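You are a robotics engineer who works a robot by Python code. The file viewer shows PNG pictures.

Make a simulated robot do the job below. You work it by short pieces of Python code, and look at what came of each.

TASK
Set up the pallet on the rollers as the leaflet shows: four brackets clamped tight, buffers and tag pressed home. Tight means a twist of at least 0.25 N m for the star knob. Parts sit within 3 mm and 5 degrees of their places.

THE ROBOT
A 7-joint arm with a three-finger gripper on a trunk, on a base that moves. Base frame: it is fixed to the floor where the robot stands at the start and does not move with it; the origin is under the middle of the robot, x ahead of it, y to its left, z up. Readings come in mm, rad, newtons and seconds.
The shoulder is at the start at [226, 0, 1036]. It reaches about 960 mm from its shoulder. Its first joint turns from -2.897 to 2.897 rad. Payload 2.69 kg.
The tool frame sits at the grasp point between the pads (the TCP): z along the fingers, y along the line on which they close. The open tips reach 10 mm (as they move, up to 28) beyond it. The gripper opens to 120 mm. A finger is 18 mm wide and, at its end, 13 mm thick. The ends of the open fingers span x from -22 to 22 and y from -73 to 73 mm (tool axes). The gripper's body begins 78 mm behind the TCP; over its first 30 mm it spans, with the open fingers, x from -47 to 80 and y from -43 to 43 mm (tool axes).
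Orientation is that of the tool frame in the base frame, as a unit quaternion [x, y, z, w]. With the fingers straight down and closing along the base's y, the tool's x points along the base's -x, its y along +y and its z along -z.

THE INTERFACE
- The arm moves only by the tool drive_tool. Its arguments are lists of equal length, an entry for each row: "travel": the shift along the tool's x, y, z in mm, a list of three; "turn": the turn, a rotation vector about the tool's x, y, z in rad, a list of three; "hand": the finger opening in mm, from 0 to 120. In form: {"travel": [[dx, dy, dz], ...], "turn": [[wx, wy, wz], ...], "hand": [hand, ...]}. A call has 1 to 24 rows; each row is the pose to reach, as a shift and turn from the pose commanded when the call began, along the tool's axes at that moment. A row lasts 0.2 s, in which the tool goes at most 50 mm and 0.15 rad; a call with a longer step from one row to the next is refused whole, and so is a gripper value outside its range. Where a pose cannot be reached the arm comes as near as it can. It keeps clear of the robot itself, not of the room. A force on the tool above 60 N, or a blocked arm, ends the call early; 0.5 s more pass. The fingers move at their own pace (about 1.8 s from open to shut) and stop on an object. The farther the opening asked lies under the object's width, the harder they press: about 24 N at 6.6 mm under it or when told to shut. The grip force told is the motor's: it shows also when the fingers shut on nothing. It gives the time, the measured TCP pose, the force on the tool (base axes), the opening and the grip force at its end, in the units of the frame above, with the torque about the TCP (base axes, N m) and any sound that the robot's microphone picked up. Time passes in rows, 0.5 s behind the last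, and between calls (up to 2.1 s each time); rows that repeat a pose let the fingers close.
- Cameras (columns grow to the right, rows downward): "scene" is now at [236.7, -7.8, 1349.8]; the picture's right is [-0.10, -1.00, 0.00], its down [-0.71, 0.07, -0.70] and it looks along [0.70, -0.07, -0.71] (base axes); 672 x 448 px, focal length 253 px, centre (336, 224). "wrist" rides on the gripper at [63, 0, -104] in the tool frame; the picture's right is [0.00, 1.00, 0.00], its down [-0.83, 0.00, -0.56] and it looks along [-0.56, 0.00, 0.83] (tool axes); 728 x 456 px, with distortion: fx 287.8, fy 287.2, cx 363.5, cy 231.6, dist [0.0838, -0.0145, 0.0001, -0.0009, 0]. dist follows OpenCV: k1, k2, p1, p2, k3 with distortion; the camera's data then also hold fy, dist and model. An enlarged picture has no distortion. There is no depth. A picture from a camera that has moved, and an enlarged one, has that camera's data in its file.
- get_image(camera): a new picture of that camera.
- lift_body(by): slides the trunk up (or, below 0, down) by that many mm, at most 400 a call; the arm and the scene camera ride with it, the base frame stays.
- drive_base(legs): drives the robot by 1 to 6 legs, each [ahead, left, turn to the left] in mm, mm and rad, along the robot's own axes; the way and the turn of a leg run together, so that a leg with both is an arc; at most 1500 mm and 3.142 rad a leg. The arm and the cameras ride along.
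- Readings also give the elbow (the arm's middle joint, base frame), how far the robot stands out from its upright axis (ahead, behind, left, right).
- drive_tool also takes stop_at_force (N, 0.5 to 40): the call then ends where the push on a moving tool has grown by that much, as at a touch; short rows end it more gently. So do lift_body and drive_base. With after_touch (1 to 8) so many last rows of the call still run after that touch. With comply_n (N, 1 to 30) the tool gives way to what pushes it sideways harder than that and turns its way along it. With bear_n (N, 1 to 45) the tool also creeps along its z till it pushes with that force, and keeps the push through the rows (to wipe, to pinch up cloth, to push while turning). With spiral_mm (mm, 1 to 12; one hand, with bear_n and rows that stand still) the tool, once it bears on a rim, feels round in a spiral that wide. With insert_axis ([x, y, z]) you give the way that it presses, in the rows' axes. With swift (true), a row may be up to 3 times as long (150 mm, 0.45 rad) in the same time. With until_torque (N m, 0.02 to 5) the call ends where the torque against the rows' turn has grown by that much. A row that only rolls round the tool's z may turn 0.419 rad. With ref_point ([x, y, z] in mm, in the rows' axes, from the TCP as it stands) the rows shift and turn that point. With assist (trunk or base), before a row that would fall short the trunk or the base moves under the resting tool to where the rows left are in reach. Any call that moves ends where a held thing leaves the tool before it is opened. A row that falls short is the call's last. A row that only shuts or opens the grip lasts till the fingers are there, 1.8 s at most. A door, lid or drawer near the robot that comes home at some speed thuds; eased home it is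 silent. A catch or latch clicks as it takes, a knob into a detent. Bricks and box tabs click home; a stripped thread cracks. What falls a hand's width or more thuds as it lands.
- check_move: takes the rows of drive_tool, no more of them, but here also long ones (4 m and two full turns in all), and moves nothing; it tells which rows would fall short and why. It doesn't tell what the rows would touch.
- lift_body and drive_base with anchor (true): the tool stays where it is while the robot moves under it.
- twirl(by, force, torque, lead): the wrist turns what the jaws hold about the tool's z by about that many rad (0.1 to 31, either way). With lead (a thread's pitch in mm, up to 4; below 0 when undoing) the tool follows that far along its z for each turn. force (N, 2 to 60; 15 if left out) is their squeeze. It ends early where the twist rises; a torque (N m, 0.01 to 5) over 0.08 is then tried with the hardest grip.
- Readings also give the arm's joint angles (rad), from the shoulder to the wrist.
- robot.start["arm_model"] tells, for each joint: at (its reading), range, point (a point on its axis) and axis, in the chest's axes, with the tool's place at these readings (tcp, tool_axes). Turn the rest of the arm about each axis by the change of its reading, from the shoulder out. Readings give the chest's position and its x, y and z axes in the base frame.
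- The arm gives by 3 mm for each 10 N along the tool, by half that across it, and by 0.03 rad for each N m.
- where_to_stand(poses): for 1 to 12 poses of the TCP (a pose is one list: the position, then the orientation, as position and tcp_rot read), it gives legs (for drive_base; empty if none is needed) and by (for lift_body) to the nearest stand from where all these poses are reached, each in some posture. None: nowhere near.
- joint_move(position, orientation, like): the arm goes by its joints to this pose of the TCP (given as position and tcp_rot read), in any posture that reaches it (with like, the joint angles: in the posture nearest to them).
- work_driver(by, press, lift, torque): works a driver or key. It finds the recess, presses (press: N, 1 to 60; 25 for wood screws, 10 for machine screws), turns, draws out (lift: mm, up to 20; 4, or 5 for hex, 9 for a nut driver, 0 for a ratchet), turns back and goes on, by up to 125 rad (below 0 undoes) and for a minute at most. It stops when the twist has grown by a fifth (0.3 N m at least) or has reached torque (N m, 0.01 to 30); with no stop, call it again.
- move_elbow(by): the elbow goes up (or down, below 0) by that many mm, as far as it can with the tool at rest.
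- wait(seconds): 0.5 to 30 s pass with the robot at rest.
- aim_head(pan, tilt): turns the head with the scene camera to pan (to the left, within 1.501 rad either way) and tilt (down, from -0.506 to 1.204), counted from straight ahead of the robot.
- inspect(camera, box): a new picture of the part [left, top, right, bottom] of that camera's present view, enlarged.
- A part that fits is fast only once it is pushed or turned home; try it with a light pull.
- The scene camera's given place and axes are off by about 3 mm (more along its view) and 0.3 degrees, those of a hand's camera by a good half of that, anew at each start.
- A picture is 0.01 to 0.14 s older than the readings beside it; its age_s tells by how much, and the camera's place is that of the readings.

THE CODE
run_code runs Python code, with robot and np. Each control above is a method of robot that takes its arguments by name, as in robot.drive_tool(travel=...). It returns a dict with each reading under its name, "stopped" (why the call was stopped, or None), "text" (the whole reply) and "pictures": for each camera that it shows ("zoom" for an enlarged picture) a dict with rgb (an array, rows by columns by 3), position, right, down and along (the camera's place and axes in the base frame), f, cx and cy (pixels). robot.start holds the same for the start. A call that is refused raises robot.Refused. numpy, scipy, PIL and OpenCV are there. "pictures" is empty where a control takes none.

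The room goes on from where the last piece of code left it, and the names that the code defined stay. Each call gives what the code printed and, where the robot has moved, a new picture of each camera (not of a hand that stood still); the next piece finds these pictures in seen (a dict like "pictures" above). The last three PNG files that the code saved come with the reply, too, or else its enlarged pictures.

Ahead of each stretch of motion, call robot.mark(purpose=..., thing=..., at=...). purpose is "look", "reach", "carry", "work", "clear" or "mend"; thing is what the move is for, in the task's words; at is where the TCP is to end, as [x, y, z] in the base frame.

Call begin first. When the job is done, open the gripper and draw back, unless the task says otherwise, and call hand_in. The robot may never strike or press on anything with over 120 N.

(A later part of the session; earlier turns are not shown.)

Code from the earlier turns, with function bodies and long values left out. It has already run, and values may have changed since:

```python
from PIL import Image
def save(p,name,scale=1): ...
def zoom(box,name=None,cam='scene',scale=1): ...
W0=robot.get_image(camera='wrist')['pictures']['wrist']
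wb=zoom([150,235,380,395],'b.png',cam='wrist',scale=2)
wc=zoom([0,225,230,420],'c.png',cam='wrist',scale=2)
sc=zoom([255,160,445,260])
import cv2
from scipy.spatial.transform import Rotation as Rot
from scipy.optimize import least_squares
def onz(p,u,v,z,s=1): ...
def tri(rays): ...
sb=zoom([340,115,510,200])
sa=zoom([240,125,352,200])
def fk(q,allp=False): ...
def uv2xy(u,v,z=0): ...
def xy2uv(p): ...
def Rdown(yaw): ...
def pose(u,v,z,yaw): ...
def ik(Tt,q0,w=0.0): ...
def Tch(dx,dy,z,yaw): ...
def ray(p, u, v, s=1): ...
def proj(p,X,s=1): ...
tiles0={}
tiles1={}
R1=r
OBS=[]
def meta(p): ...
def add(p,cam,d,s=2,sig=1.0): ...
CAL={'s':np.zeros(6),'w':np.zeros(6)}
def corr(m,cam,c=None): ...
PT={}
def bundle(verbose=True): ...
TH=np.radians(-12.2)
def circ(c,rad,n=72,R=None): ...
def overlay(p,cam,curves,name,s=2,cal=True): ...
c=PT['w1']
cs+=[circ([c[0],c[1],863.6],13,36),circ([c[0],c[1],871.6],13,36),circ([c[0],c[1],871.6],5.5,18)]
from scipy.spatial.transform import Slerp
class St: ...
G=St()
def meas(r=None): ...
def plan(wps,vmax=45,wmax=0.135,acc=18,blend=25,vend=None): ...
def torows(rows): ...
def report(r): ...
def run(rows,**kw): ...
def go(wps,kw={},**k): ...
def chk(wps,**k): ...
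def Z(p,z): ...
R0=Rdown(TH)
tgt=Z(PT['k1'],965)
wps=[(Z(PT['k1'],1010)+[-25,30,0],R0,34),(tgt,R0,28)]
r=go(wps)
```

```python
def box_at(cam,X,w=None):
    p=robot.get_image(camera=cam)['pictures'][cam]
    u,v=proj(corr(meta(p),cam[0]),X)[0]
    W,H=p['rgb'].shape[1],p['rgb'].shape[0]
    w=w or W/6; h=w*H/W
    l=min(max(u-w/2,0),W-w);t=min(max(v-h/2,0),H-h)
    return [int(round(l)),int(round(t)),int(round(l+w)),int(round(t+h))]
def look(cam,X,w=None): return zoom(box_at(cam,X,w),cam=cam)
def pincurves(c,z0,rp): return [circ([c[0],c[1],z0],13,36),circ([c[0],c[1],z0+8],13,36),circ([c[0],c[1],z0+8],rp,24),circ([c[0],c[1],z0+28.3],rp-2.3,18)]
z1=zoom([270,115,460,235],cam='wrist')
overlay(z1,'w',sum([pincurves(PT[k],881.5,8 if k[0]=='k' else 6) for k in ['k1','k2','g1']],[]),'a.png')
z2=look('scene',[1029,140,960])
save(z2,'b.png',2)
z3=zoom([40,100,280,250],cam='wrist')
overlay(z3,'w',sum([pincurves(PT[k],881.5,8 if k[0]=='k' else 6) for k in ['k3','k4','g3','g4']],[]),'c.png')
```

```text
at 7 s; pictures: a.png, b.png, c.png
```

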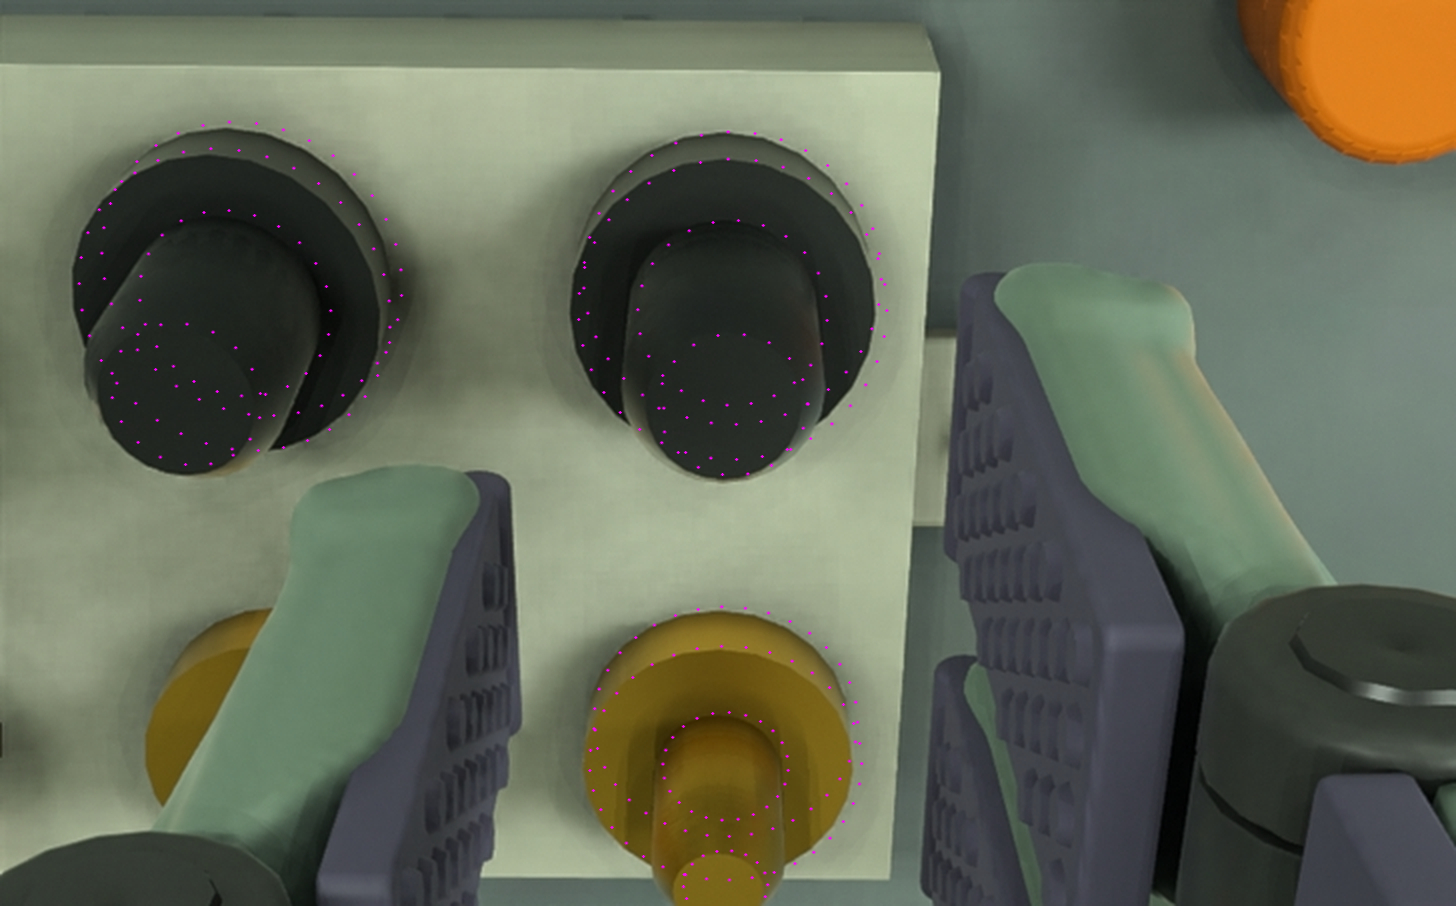

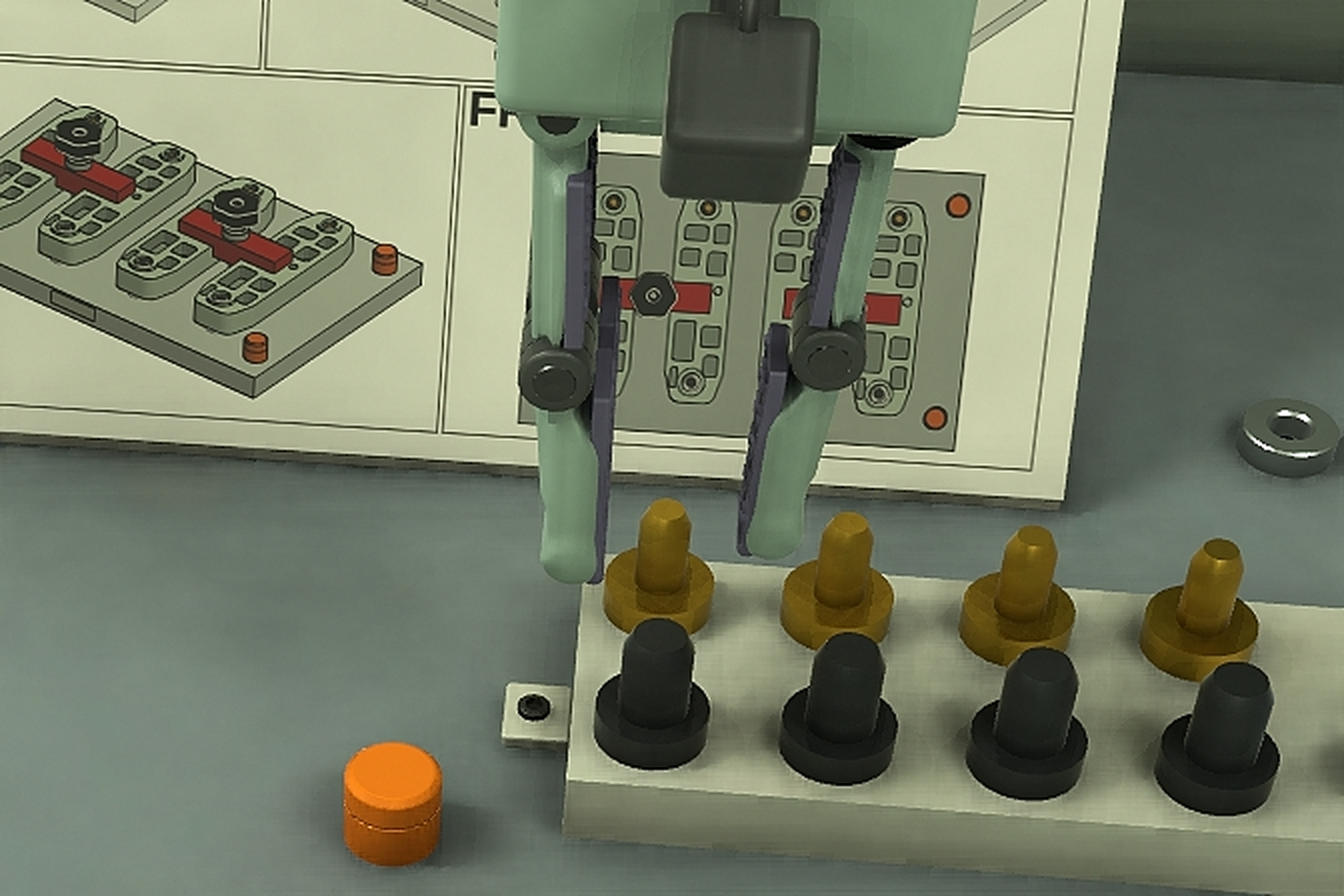

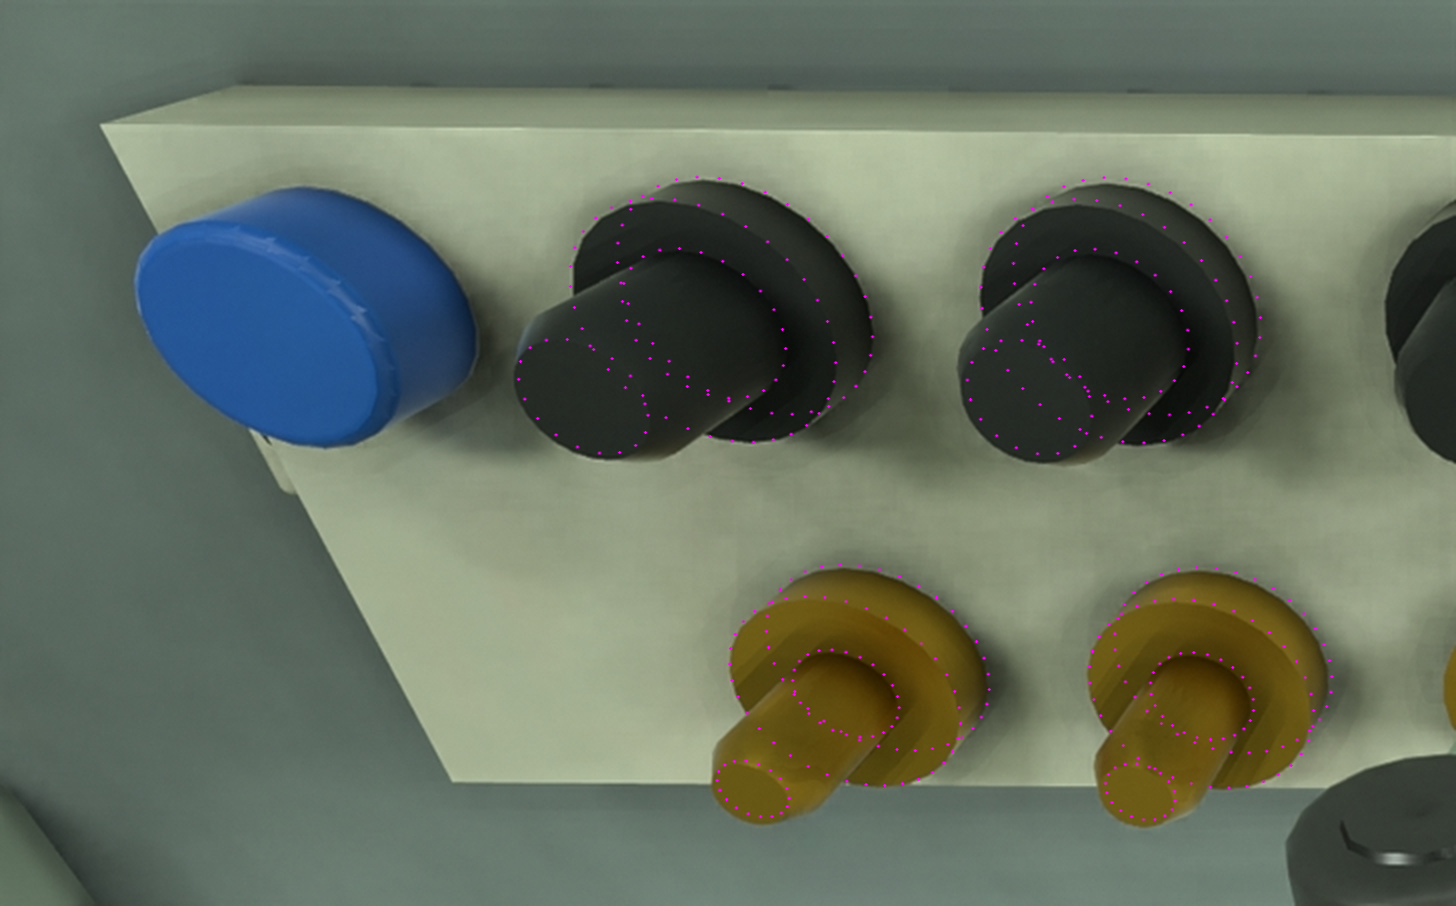

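```python
add(z1,'w',{'k1':(724,403),'k2':(177,401),'rFLt':(940,71),'rFLb':(924,24),'g1':(718,892)},sig=1.5)
add(z3,'w',{'k3':(1026,401),'k4':(582,399),'g3':(1138,794),'g4':(752,789),'rFRt':(100,124),'rFRb':(237,85),'rBRt':(452,781)},sig=1.5)
bundle(False)
for k in ['k1','k2','k3','k4','g1','g4','F1','B1']: print(k,PT[k])
def wtool(p):
    # tool pose from the wrist camera's nominal data (finer than the quaternion)
    B=np.c_[p['right'],p['down'],p['along']]
    return B
def to_tool(X,r=None):
    p,R=meas(r);return R.inv().apply(np.array(X)-p)
for a_,b_ in [((500,474),(745,556)),((978,277),(596,582)),((1108,635),(612,286))]:
    X,e=tri([ray(corr(meta(z1),'w'),*a_,2),ray(corr(meta(z2),'s'),*b_,2)]);print(to_tool(X),e)
print(np.c_[z1['right'],z1['down'],z1['along']].T@meas()[1].as_matrix()*1000, to_tool(z1['position']))
print(np.c_[W0['right'],W0['down'],W0['along']].T@meas(robot.start)[1].as_matrix()*1000, to_tool(W0['position'],robot.start))
```

```text
rms 0.3737055592384776 [ 0.7  -0.02  5.88] [-0.21 -0.02  0.01] [-0.19 -0.53 -2.63] [ 0.21 -0.19 -0.11]
k1 [1027.92  138.32  909.81]
k2 [1019.11   97.34  910.01]
k3 [1010.03   56.14  910.  ]
k4 [1001.3    14.63  909.81]
g1 [1072.37  128.6   909.5 ]
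g4 [1044.98    5.51  910.06]
F1 [712.17  55.57 885.75]
B1 [872.51  18.52 885.74]
[  7.98 -16.84  27.08] [0.59, 0.59]
[21.29 13.57 26.21] [0.14, 0.14]
[ 38.43  11.84 -57.22] [4.53, 4.53]
[[   4.43 1000.      0.4 ]
 [-830.62    3.83 -556.9 ]
 [-556.9     2.24  830.62]] [  62.58   -1.85 -102.95]
[[   3.   1000.01    2.  ]
 [-831.31    3.55 -555.79]
 [-555.8     0.03  831.3 ]] [  62.5     0.03 -104.1 ]
at 7 s; pictures: none, as the robot has not moved
```

```python
g=robot.get_image(camera='wrist');print(g.keys());print(g['text'])
for nm,p in [('endcall',G.r['pictures'].get('wrist')),('seen',seen['wrist']),('z1',z1),('now',g['pictures']['wrist'])]:
    if p is not None: print(nm,p['position'],np.array(p['right'])*1000,np.array(p['along'])*1000)
Bt=np.array([[0,1,0],[-0.8305,0,-0.557],[-0.557,0,0.8305]]).T
def campose(p):
    B=np.c_[p['right'],p['down'],p['along']]
    R=Rot.from_matrix(B@Bt.T); return np.array(p['position'])-R.apply([62.6,0,-104]),R
for p,rr in [(robot.start['pictures']['wrist'],robot.start),(W0,robot.start),(tiles1['wrack'],R1),(z1,G.r)]:
    a,R=campose(p);print(a,a-rr['position'],(R*Rot.from_quat(rr['tcp_rot']).inv()).as_rotvec()*1000,(R*Rot.from_quat([0,1,0,0]).inv()).as_rotvec()*1000)
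print(G.p,G.R.as_quat(),(G.R*Rot.from_quat([0,1,0,0]).inv()).as_rotvec()*1000)
```

```text
dict_keys(['stopped', 'text', 'taken', 'pictures'])
taken
seen [ 967.6  151.1 1068.5] [204.4 978.9   0. ] [ 548.4 -114.4 -828.4]
z1 [ 967.6  151.1 1068.5] [204.4 978.9   0. ] [ 548.4 -114.4 -828.4]
now [ 967.6  151.1 1068.5] [204.4 978.9   0. ] [ 548.4 -114.4 -828.4]
[ 463.85  207.81 1107.21] [-0.05  0.01  0.01] [-1.98  1.44  2.98] [0.02 1.44 4.98]
[ 463.85  207.81 1107.21] [-0.05  0.01  0.01] [-1.98  1.44  2.98] [0.02 1.44 4.98]
[ 748.95  485.3  1105.95] [-0.25 -0.   -1.45] [-3.53  2.37  6.93] [-1.53  2.39  8.93]
[1029.27  138.23  964.74] [-0.33 -1.57 -1.06] [-0.32  0.22  4.43] [  -0.33   -3.82 -205.85]
[1028.79  139.15  965.  ] [0.11 0.99 0.   0.  ] [   0.      0.   -212.93]
at 7 s; pictures: none, as the robot has not moved
```

```python
from scipy.ndimage import map_coordinates, gaussian_filter
_B=np.c_[W0['right'],W0['down'],W0['along']]
_R=Rot.from_rotvec([0.002,0,0.001])*Rot.from_quat([0,1,0,0])
_R=Rot.from_quat(robot.start['tcp_rot'])
BT=_R.as_matrix().T@_B; CT=_R.inv().apply(W0['position']-np.array(robot.start['position']))
def cmdcam(p,pose=None):
    """wrist picture meta placed at the commanded tool pose, with calibration"""
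    tp,tR=pose if pose is not None else (G.p,G.R)
    m=meta(p);B=tR.as_matrix()@BT
    m['position']=tp+tR.apply(CT);m['right'],m['down'],m['along']=B.T
    return corr(m,'w')
def edgefit(views,model,x0,search=(14,8,4,3),prior=None,minq=2.0,verbose=True):
    """views: list of (rgb,meta). model(x,iview)-> list of (Nx3 polyline, polarity). polarity 0: any colour edge."""
    x=np.array(x0,float);ims=[gaussian_filter(v[0].astype(float),(1,1,0)) for v in views]
    for S in search:
        data=[]
        for iv,(im,(_,m)) in enumerate(zip(ims,views)):
            for ic,(C,pol) in enumerate(model(x,iv)):
                uv=proj(m,C);t=np.gradient(uv,axis=0);t/=np.linalg.norm(t,axis=1)[:,None]+1e-9;n=np.c_[t[:,1],-t[:,0]]
                d=np.arange(-S-1,S+1.01,0.25)
                Q=uv[:,None,:]+d[None,:,None]*n[:,None,:]-0.5
                prof=np.stack([map_coordinates(im[...,c],[Q[...,1],Q[...,0]],order=1,mode='nearest') for c in range(3)],-1)
                g=(prof[:,8:]-prof[:,:-8])/2;dd=d[4:-4]
                q=np.linalg.norm(g,axis=2)/np.sqrt(3) if pol==0 else pol*g.mean(2)
                j=q.argmax(1);qq=q[np.arange(len(j)),j]
                ok=(qq>minq)&(j>0)&(j<len(dd)-1)&(uv[:,0]>3)&(uv[:,1]>3)&(uv[:,0]<im.shape[1]-3)&(uv[:,1]<im.shape[0]-3)
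                data.append((iv,ic,ok,uv+dd[j][:,None]*n,n))
        def res(x):
            Ms=[model(x,iv) for iv in range(len(views))]
            o=[((proj(views[iv][1],Ms[iv][ic][0])-E)*n).sum(1)[ok] for iv,ic,ok,E,n in data]
            if prior is not None: o.append((x-np.array(x0))/np.array(prior))
            return np.concatenate(o)
        s=least_squares(res,x,loss='cauchy',f_scale=max(S/5,0.7));x=s.x
    if verbose: print('fit n',len(s.fun),'med',round(float(np.median(abs(s.fun))),2),'x',x)
    return x
def arc(c,rad,a0,a1,n=40):
    a=np.linspace(a0,a1,n);return np.array(c)+np.c_[rad*np.cos(a),rad*np.sin(a),0*a]
def neararc(m,c,rad,half=75,n=40,off=0):
    d=m['position']-np.array(c);a=np.arctan2(d[1],d[0])+np.radians(off);h=np.radians(half);return arc(c,rad,a-h,a+h,n)
def draw(p,m,curves,name,s=2):
    im=np.array(Image.fromarray(p['rgb']).resize((p['rgb'].shape[1]*s,p['rgb'].shape[0]*s),Image.LANCZOS))
    for C in curves:
        if isinstance(C,tuple): C=C[0]
        for u,v in proj(m,C,s):
            if 0<=u<im.shape[1] and 0<=v<im.shape[0]: cv2.circle(im,(int((u-.5)*16),int((v-.5)*16)),16,(255,0,255),-1,cv2.LINE_AA,4)
    Image.fromarray(im).save(name)
def fitpin(p,m,c,z0,freez=False,name=None,far=True):
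    def model(x,iv):
        z=x[2]
        L=[(neararc(m,[x[0],x[1],z],13,65),0)]
        if far: L+=[(neararc(m,[x[0],x[1],z+8],13,22,14,off=o),0) for o in (110,-110)]
        return L
    x=edgefit([(p['rgb'],m)],model,[c[0],c[1],z0],prior=[50,50,5 if freez else 0.01])
    if name: draw(p,m,model(x,0),name)
    return x
m=cmdcam(z1)
for k in ['k1','k2']: print(k,fitpin(z1,m,PT[k],881.5,name='a.png')-Z(PT[k],881.5), fitpin(z1,m,PT[k],881.5,True)-Z(PT[k],881.5))
k1=fitpin(z1,m,PT['k1'],881.5,name='a.png')
print('in tool',G.R.inv().apply(k1-G.p))
for uv in [(519,720),(948,552),(925,890),(511,490)]:
    print(G.R.inv().apply(onz(m,*uv,G.p[2]-27,2)-G.p))
```

```text
fit n 71 med 0.45 x [1027.21  138.93  881.5 ]
fit n 71 med 0.24 x [1027.66  138.86  879.72]
k1 [-0.71  0.61 -0.  ] [-0.25  0.54 -1.78]
fit n 69 med 0.47 x [1018.16   97.92  881.5 ]
fit n 69 med 0.2 x [1018.51   97.54  879.97]
k2 [-0.95  0.59 -0.  ] [-0.6   0.21 -1.53]
fit n 71 med 0.45 x [1027.21  138.93  881.5 ]
in tool [ 1.5  -0.55 83.5 ]
[-10.52 -14.39  27.  ]
[ 2.34 14.54 27.  ]
[-24.51  14.51  27.  ]
[  6.59 -14.11  27.  ]
at 7 s; pictures: a.png
```

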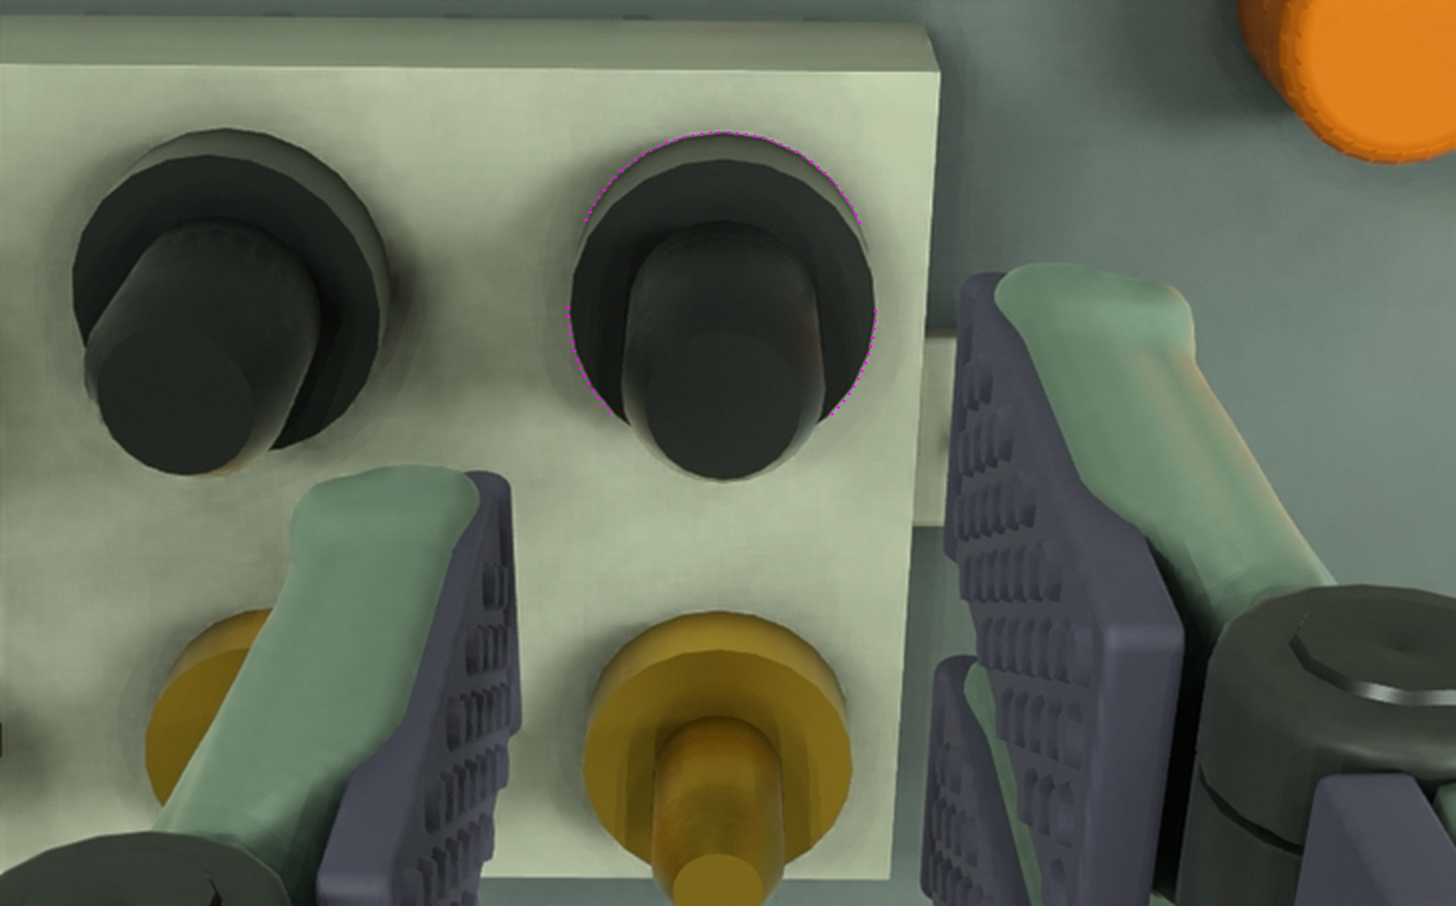

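```python
def hold(h,n=1): return [(G.p.copy(),G.R,h)]*n
def grasp(p,R,h,pre=None,extra=1,**k):
    rows=plan((pre or [])+[(p,R,None)],vend=6,**k)
    rows+=[(rows[-1][0],rows[-1][1],h)]*(1+extra)
    return run(rows)
tgt=Z([1027.5,138.9],919.5)-R0.apply([0,0.6,0])
robot.mark(purpose='reach',thing='first black pin',at=list(tgt))
r=grasp(tgt,R0,8)
z1=zoom([290,130,440,224],'a.png',cam='wrist',scale=2)
save(look('scene',[1029,140,915]),'b.png',2)
```

```text
t 8.8 pos [1027.   139.4  920. ] err [-0.37  1.09  0.5 ] rerr(mrad) [-0.43 -3.98  0.45] F [-0.3, 0.1, 0.2] T [0.02, -0.01, 0.0] w 15.1 gf 16.4 stop None
    mean force: [-0.3, 0.25, 0.16] | joint angles: [-0.572, 1.861, 1.541, 1.623, -1.859, -1.583, -0.843] | joints allow a turn about the tool's z of: [3.84, -2.269]
at 9 s; pictures: scene, wrist, a.png, b.png
```

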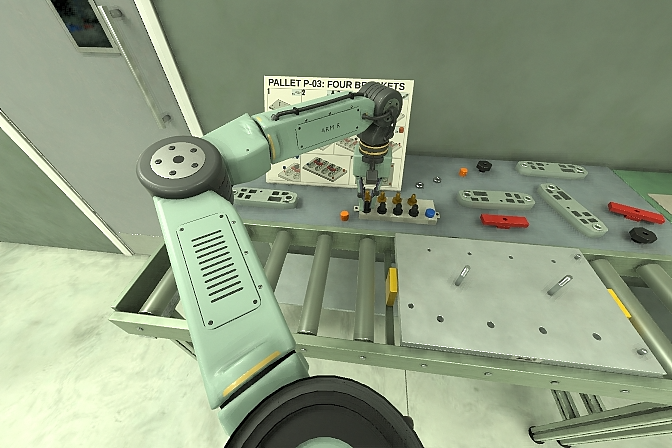

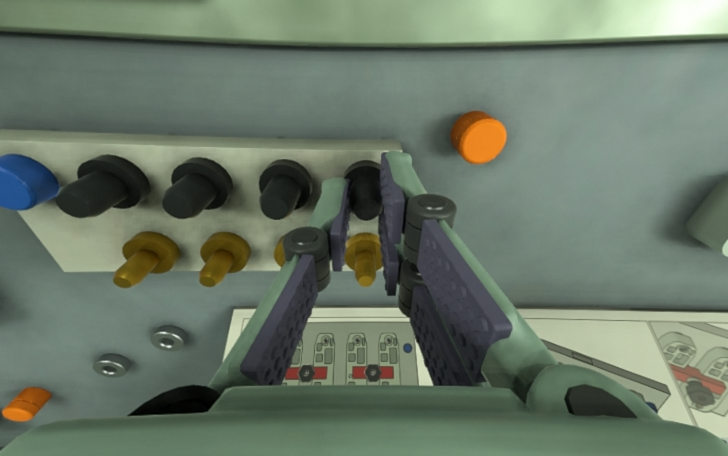

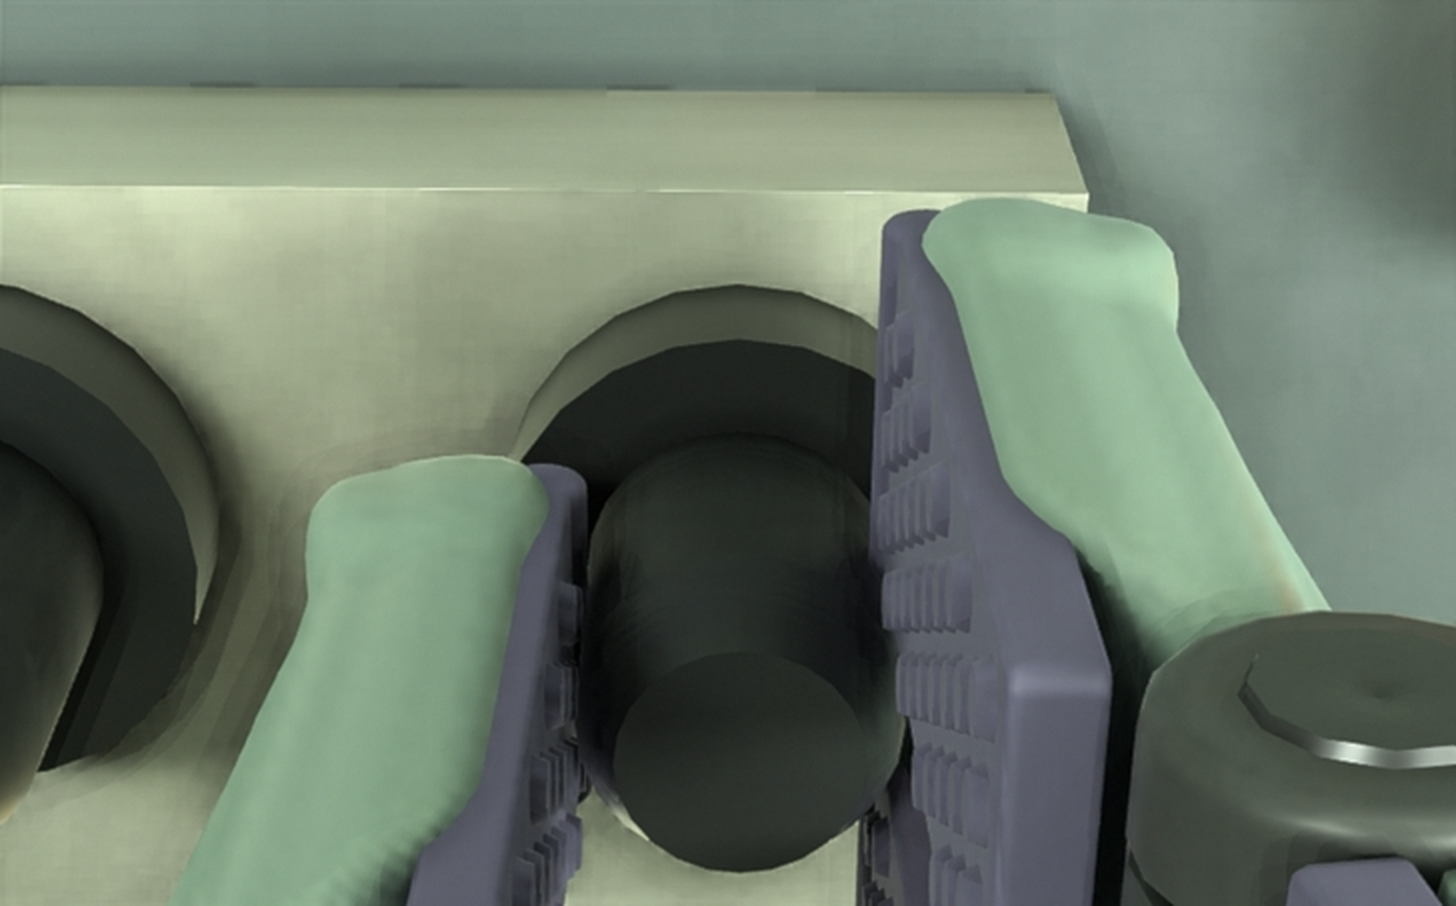

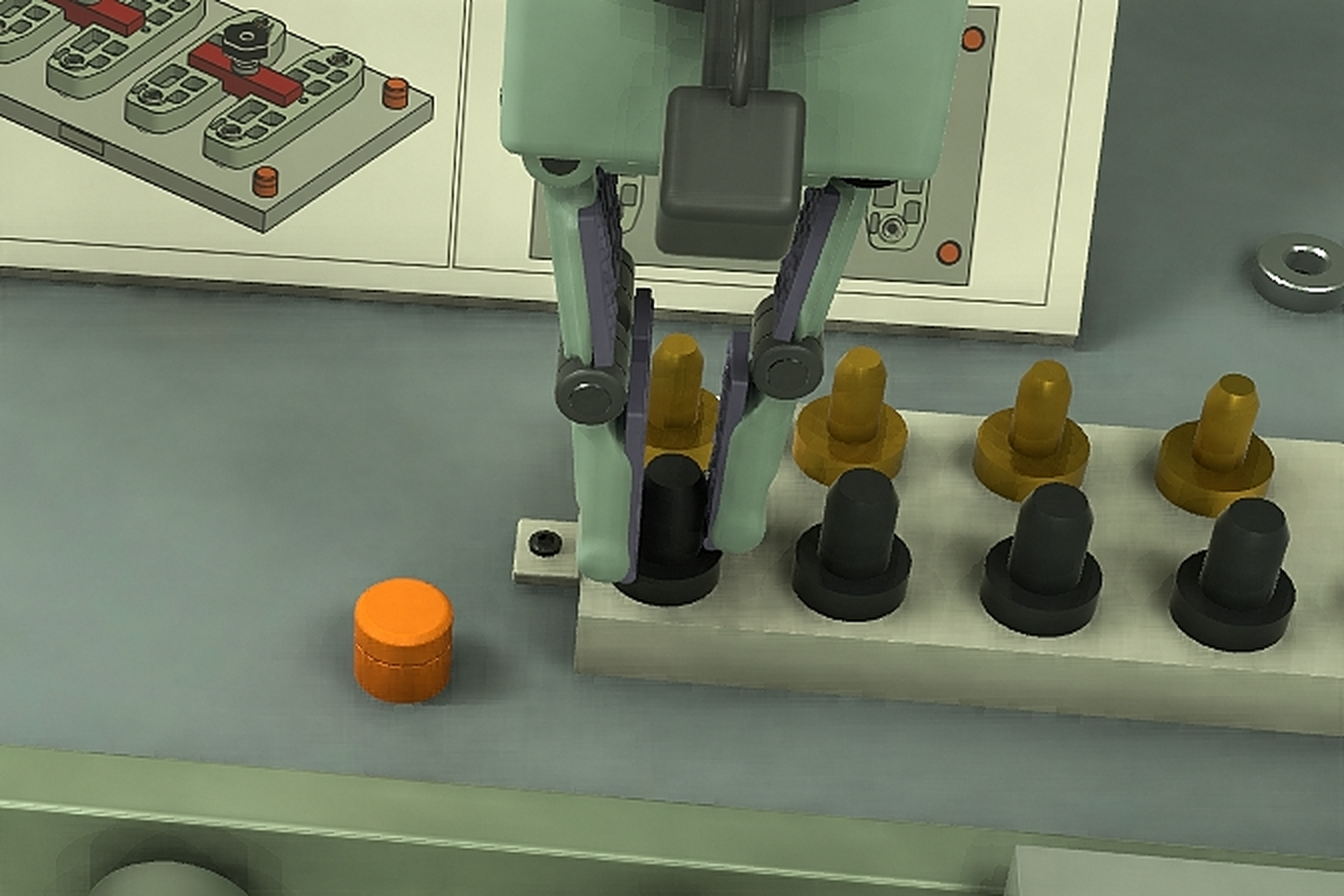

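```python
m=cmdcam(z1)
def fitheld(p,m,zt,name=None,rad=13,h=8,a=(-50,25),freez=False,top=True):
    """held collar: returns its bottom centre in the tool frame"""
    def model(x,iv):
        L=[]
        for dz in ([0,-h] if top else [0]):
            an=np.radians(np.linspace(a[0],a[1],40))
            C=np.c_[x[0]+rad*np.cos(an),x[1]+rad*np.sin(an),0*an+x[2]+dz]
            L.append((G.p+G.R.apply(C),0))
        return L
    x=edgefit([(p['rgb'],m)],model,[0.5,0.5,zt],prior=[50,50,5 if freez else 0.01],search=(12,6,3,3),minq=1.0)
    if name: draw(p,m,model(x,0),name)
    return x
print(fitheld(z1,m,38,rad=12.95))
ZP=885.8
tgt=Z(PT['F1'],981)
robot.mark(purpose='carry',thing='first black pin',at=list(Z(PT['F1'],ZP+38)))
wps=[(Z(G.p,985),None,None),(Z(PT['F1'],1000)+uv2xy(40,20),None,None),(tgt,None,None)]
r=go(wps,blend=30,acc=12)
z1=zoom([303,105,424,225],cam='wrist')
m=cmdcam(z1)
hp=fitheld(z1,m,38,'a.png',rad=12.95)
save(look('scene',G.p-[0,0,50]),'b.png',2)
```

```text
fit n 83 med 0.25 x [ 0.12  0.52 38.  ]
[ 0.12  0.52 38.  ]
t 11.6 pos [713.1  55.4 982.9] err [ 0.93 -0.17  1.9 ] rerr(mrad) [ 1.56 -4.19  0.45] F [-0.1, -0.3, -1.5] T [0.0, -0.04, -0.01] w 15.1 gf 16.6 stop None
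    joint angles: [-0.461, 1.922, 1.112, 2.332, -2.135, -1.637, -1.758] | joints allow a turn about the tool's z of: [4.887, -1.396]
fit n 83 med 0.26 x [ 0.12  0.55 38.  ]
at 12 s; pictures: scene, wrist, a.png, b.png
```

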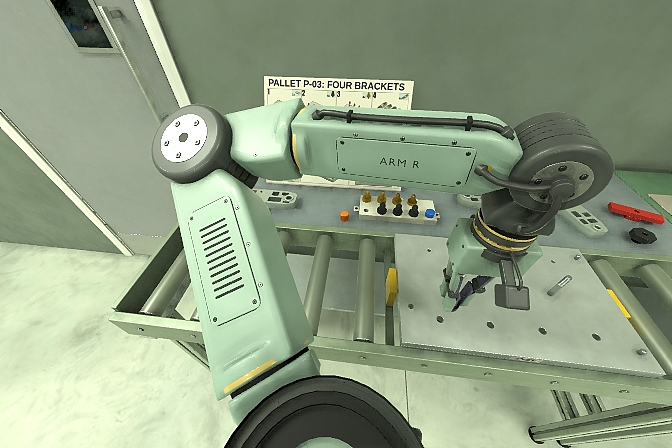

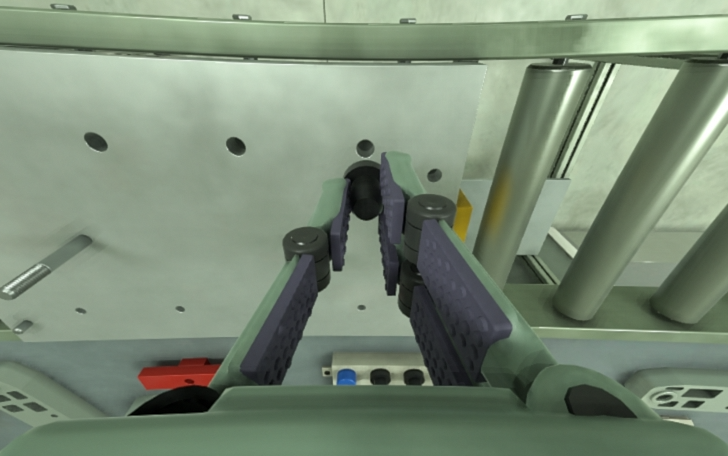

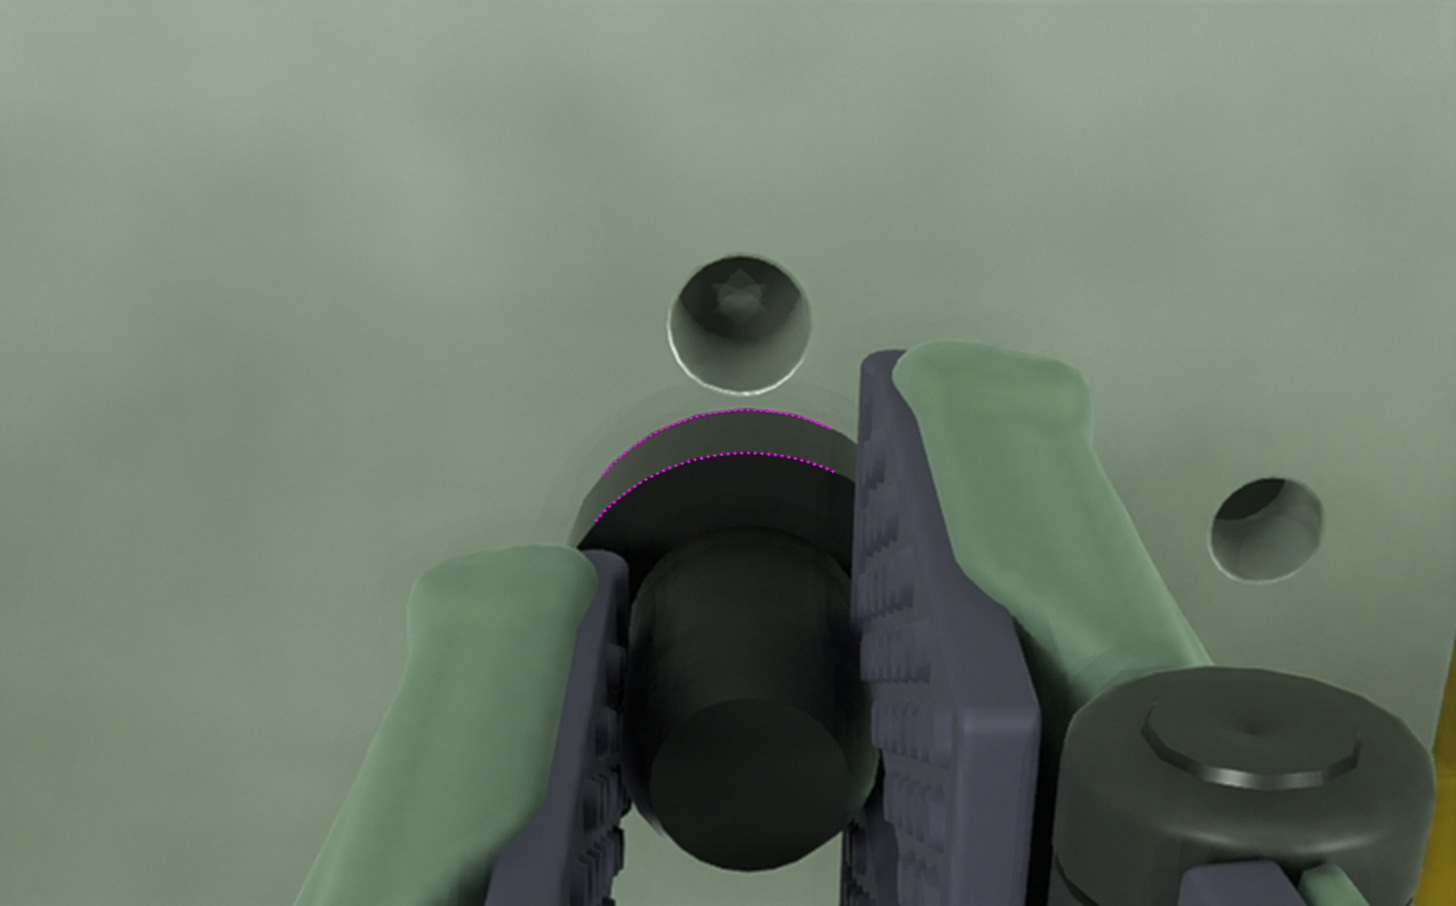

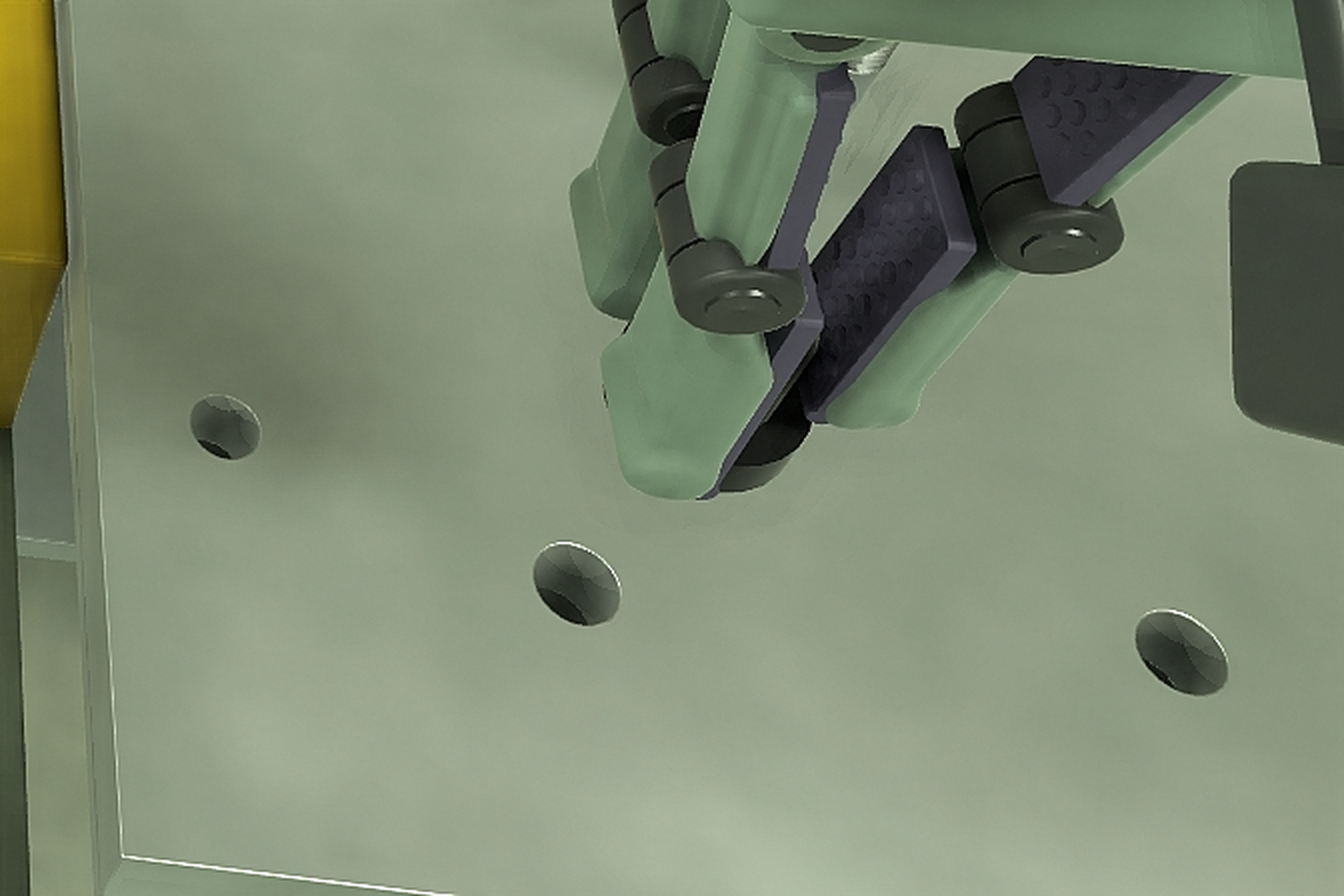

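```python
def lookw(X,w=121.3):
    p=seen['wrist'];u,v=proj(cmdcam(p),X)[0];W,H=728,456;h=w*H/W
    l=min(max(u-w/2,0),W-w);t=min(max(v-h/2,0),H-h)
    return zoom([int(round(l)),int(round(t)),int(round(l+w)),int(round(t+h))],cam='wrist')
def fithole(p,m,c,rad,z=None,name=None,pol=0,a=(0,360),search=(14,8,4,3),rs=5,verbose=False):
    z=c[2] if z is None else z
    def model(x,iv): return [(arc([x[0],x[1],z],x[2],np.radians(a[0]),np.radians(a[1]),72),pol)]
    x=edgefit([(p['rgb'],m)],model,[c[0],c[1],rad],prior=[50,50,rs],search=search,minq=1.0,verbose=verbose)
    if name: draw(p,m,model(x,0),name)
    return x
HP={}
for k,rad in [('F1',6.2),('F2',6.2),('F3',6.2),('tag',5.2),('B1',4.2),('B2',4.2),('B3',4.2),('B4',4.2)]:
    if k=='B2': continue
    p=lookw(PT[k]);m=cmdcam(p)
    x=fithole(p,m,PT[k],rad,ZP,name='a.png' if k=='F1' else ('b.png' if k=='B1' else None),pol=1)
    x2=fithole(p,m,PT[k],rad,ZP,pol=-1)
    HP[k]=x
    print(k,x,x[:2]-PT[k][:2],x2,xy2uv(x))
```

```text
F1 [712.12  55.56   6.17] [-0.05 -0.01] [711.55  55.75   6.32] [684.3  204.79]
F2 [692.82 -31.59   6.38] [-0.28  1.1 ] [692.38 -31.28   6.39] [683.85 115.54]
F3 [ 674.02 -120.18    5.41] [-0.17  0.26] [ 673.1  -118.83    6.46] [684.19  24.97]
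tag [741.92 101.14   5.4 ] [-0.56 -0.96] [741.65 101.61   5.4 ] [703.79 255.64]
B1 [871.85  18.12   2.46] [-0.66 -0.4 ] [869.27  18.8    4.29] [848.33 201.95]
B3 [ 834.24 -157.4     2.38] [-0.85 -0.06] [ 832.02 -155.47    4.3 ] [848.66  22.45]
B4 [ 815.29 -245.65    2.3 ] [-0.73 -0.12] [ 813.22 -243.42    4.33] [848.79 -67.81]
at 12 s; pictures: a.png, b.png
```

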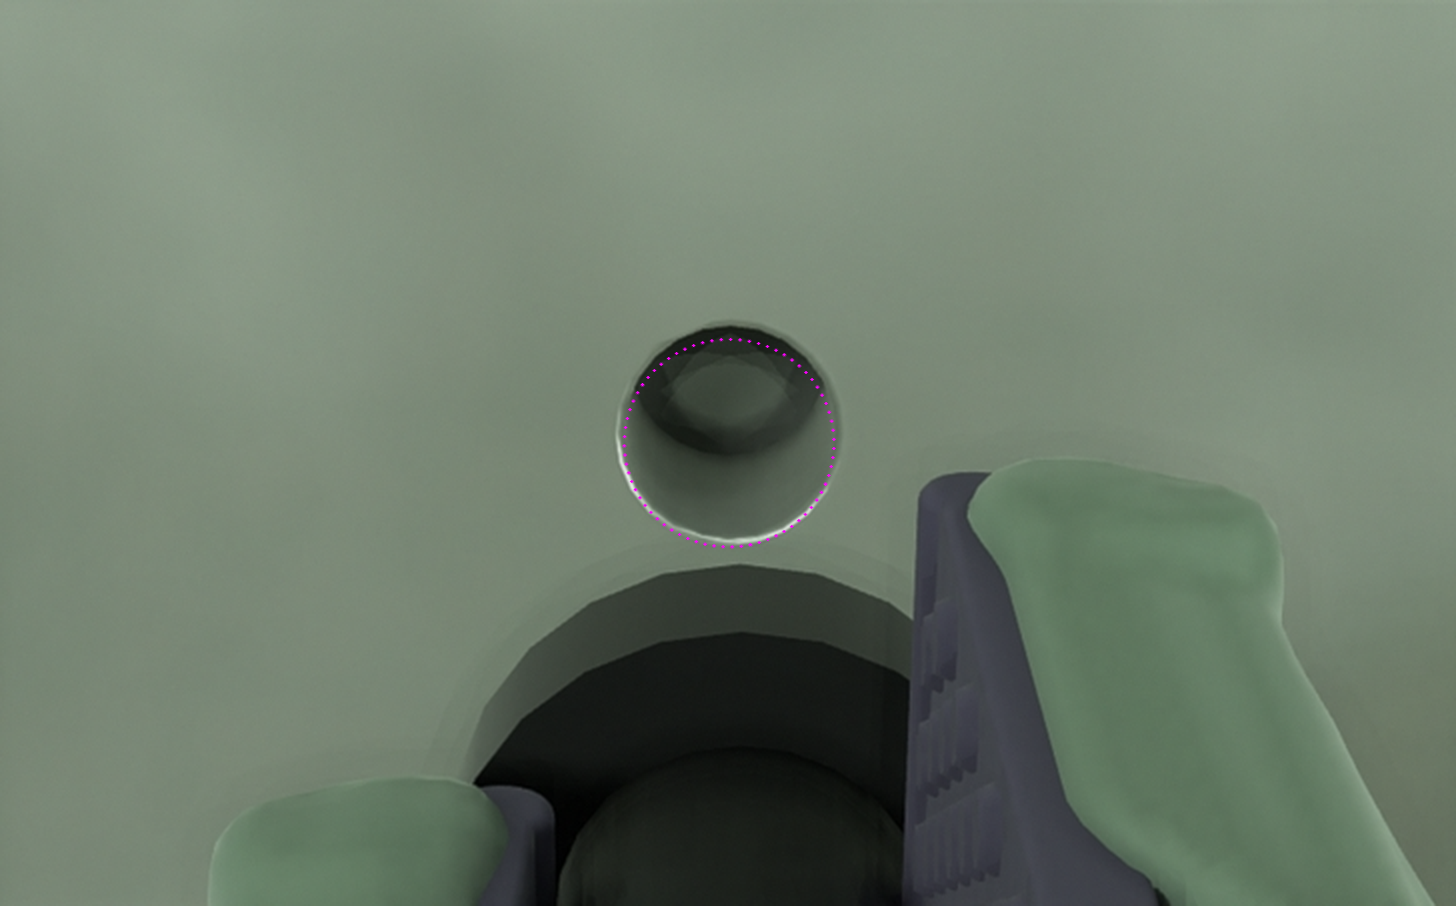

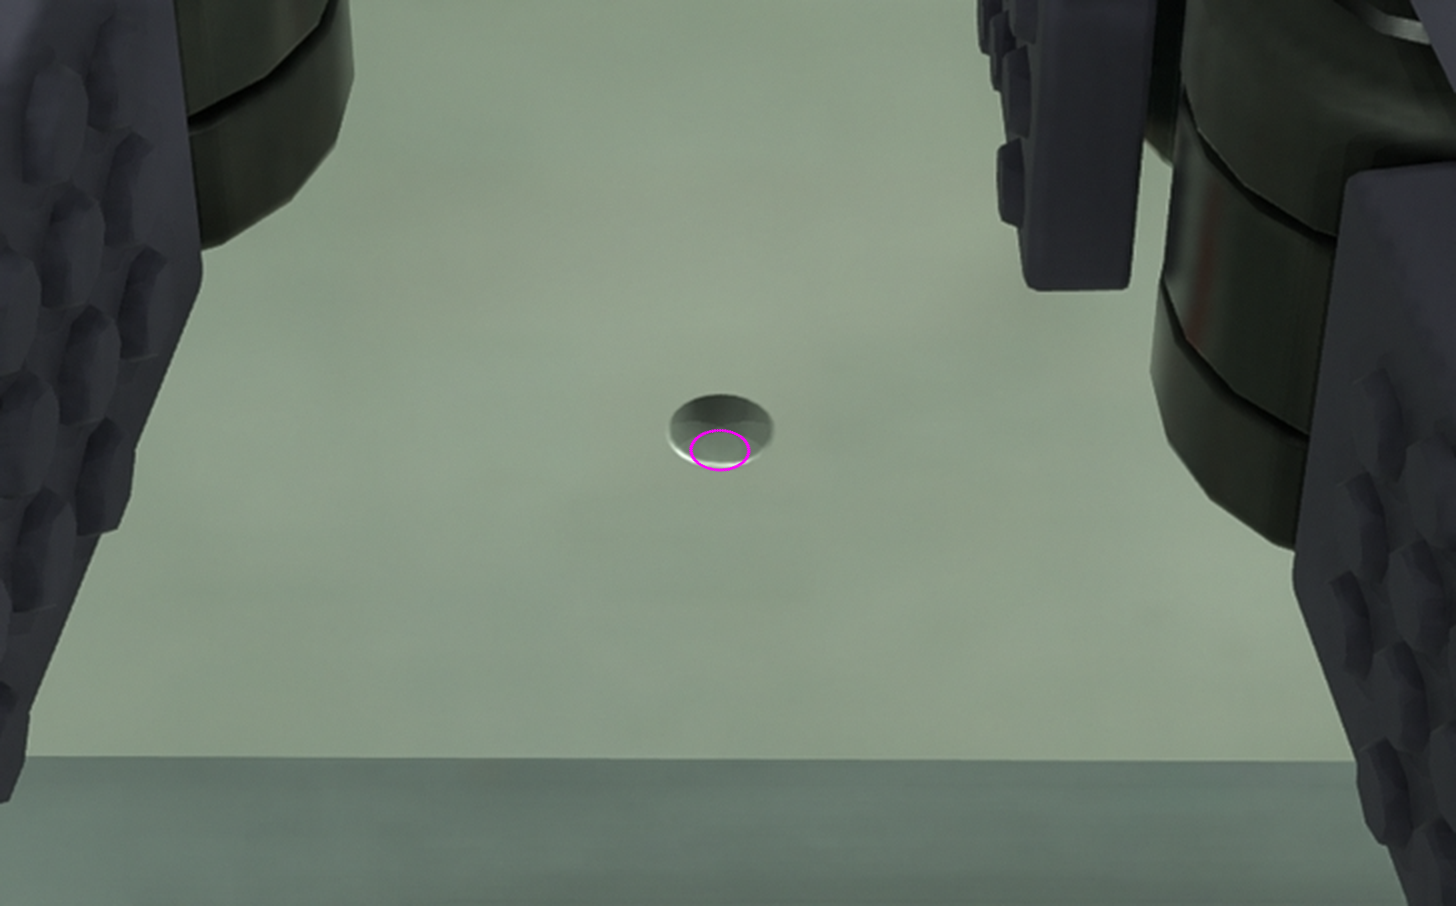

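```python
def holeobs(names):
    o={}
    for k in names:
        rad={'F':6.35,'B':4.3,'t':5.35}[k[0]]
        p=lookw(PT[k]);m=cmdcam(p)
        x=fithole(p,m,PT[k],rad,ZP,pol=-1,search=(20,10,4,3),rs=0.2)
        o[k]=(p,proj(m,Z(x,ZP))[0],x)
    return o
ho=holeobs(['F1','F2','F3','B1','B3','B4','tag'])
def palpts(x):
    # x: cx,cy,ang,rowgap
    c,s=np.cos(x[2]),np.sin(x[2]);o={}
    for i in range(4):
        for r_,u in (('F',-x[3]/2),('B',x[3]/2)):
            v=135-90*i;o[r_+str(i+1)]=np.array([x[0]+u*c-v*s,x[1]+u*s+v*c,ZP])
    return o
def res(x):
    P=palpts([x[0],x[1],x[2],x[3]]);o=[]
    pose=(G.p+[0,0,x[4]],Rot.from_rotvec([x[5],x[6],0])*G.R)
    for k,(p,uv,_) in ho.items():
        if k in P: o+=list(proj(cmdcam(p,pose),P[k])[0]-uv)
    return o
s=least_squares(res,[764,-94,TH,165,0,0,0],x_scale=[1,1,.01,1,1,.01,.01]);print(s.x[:2],np.degrees(s.x[2]),s.x[3:5],s.x[5:]*1000,s.fun)
P=palpts(s.x[:4]);print({k:P[k][:2]-PT[k][:2] for k in P})
print(campose(z1)[0]-G.p,(campose(z1)[1]*G.R.inv()).as_rotvec()*1000)
save(ho['B1'][0],'a.png')
```

```text
[763.67 -93.7 ] -12.841063601577602 [164.88   4.18] [12.33 -2.37] [-3.36  2.51  0.72  0.16 -0.37 -2.6   3.43 -0.28  2.52  0.04 -1.58  0.26]
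{'F1': array([1.12, 0.67]), 'B1': array([1.54, 1.08]), 'F2': array([0.19, 1.18]), 'B2': array([0.11, 1.3 ]), 'F3': array([-0.89,  1.18]), 'B3': array([-1.04,  1.44]), 'F4': array([-1.7 ,  1.49]), 'B4': array([-1.97,  1.88])}
[-0.87  0.09  1.21] [ 1.77 -2.22  6.49]
at 12 s; pictures: a.png
```

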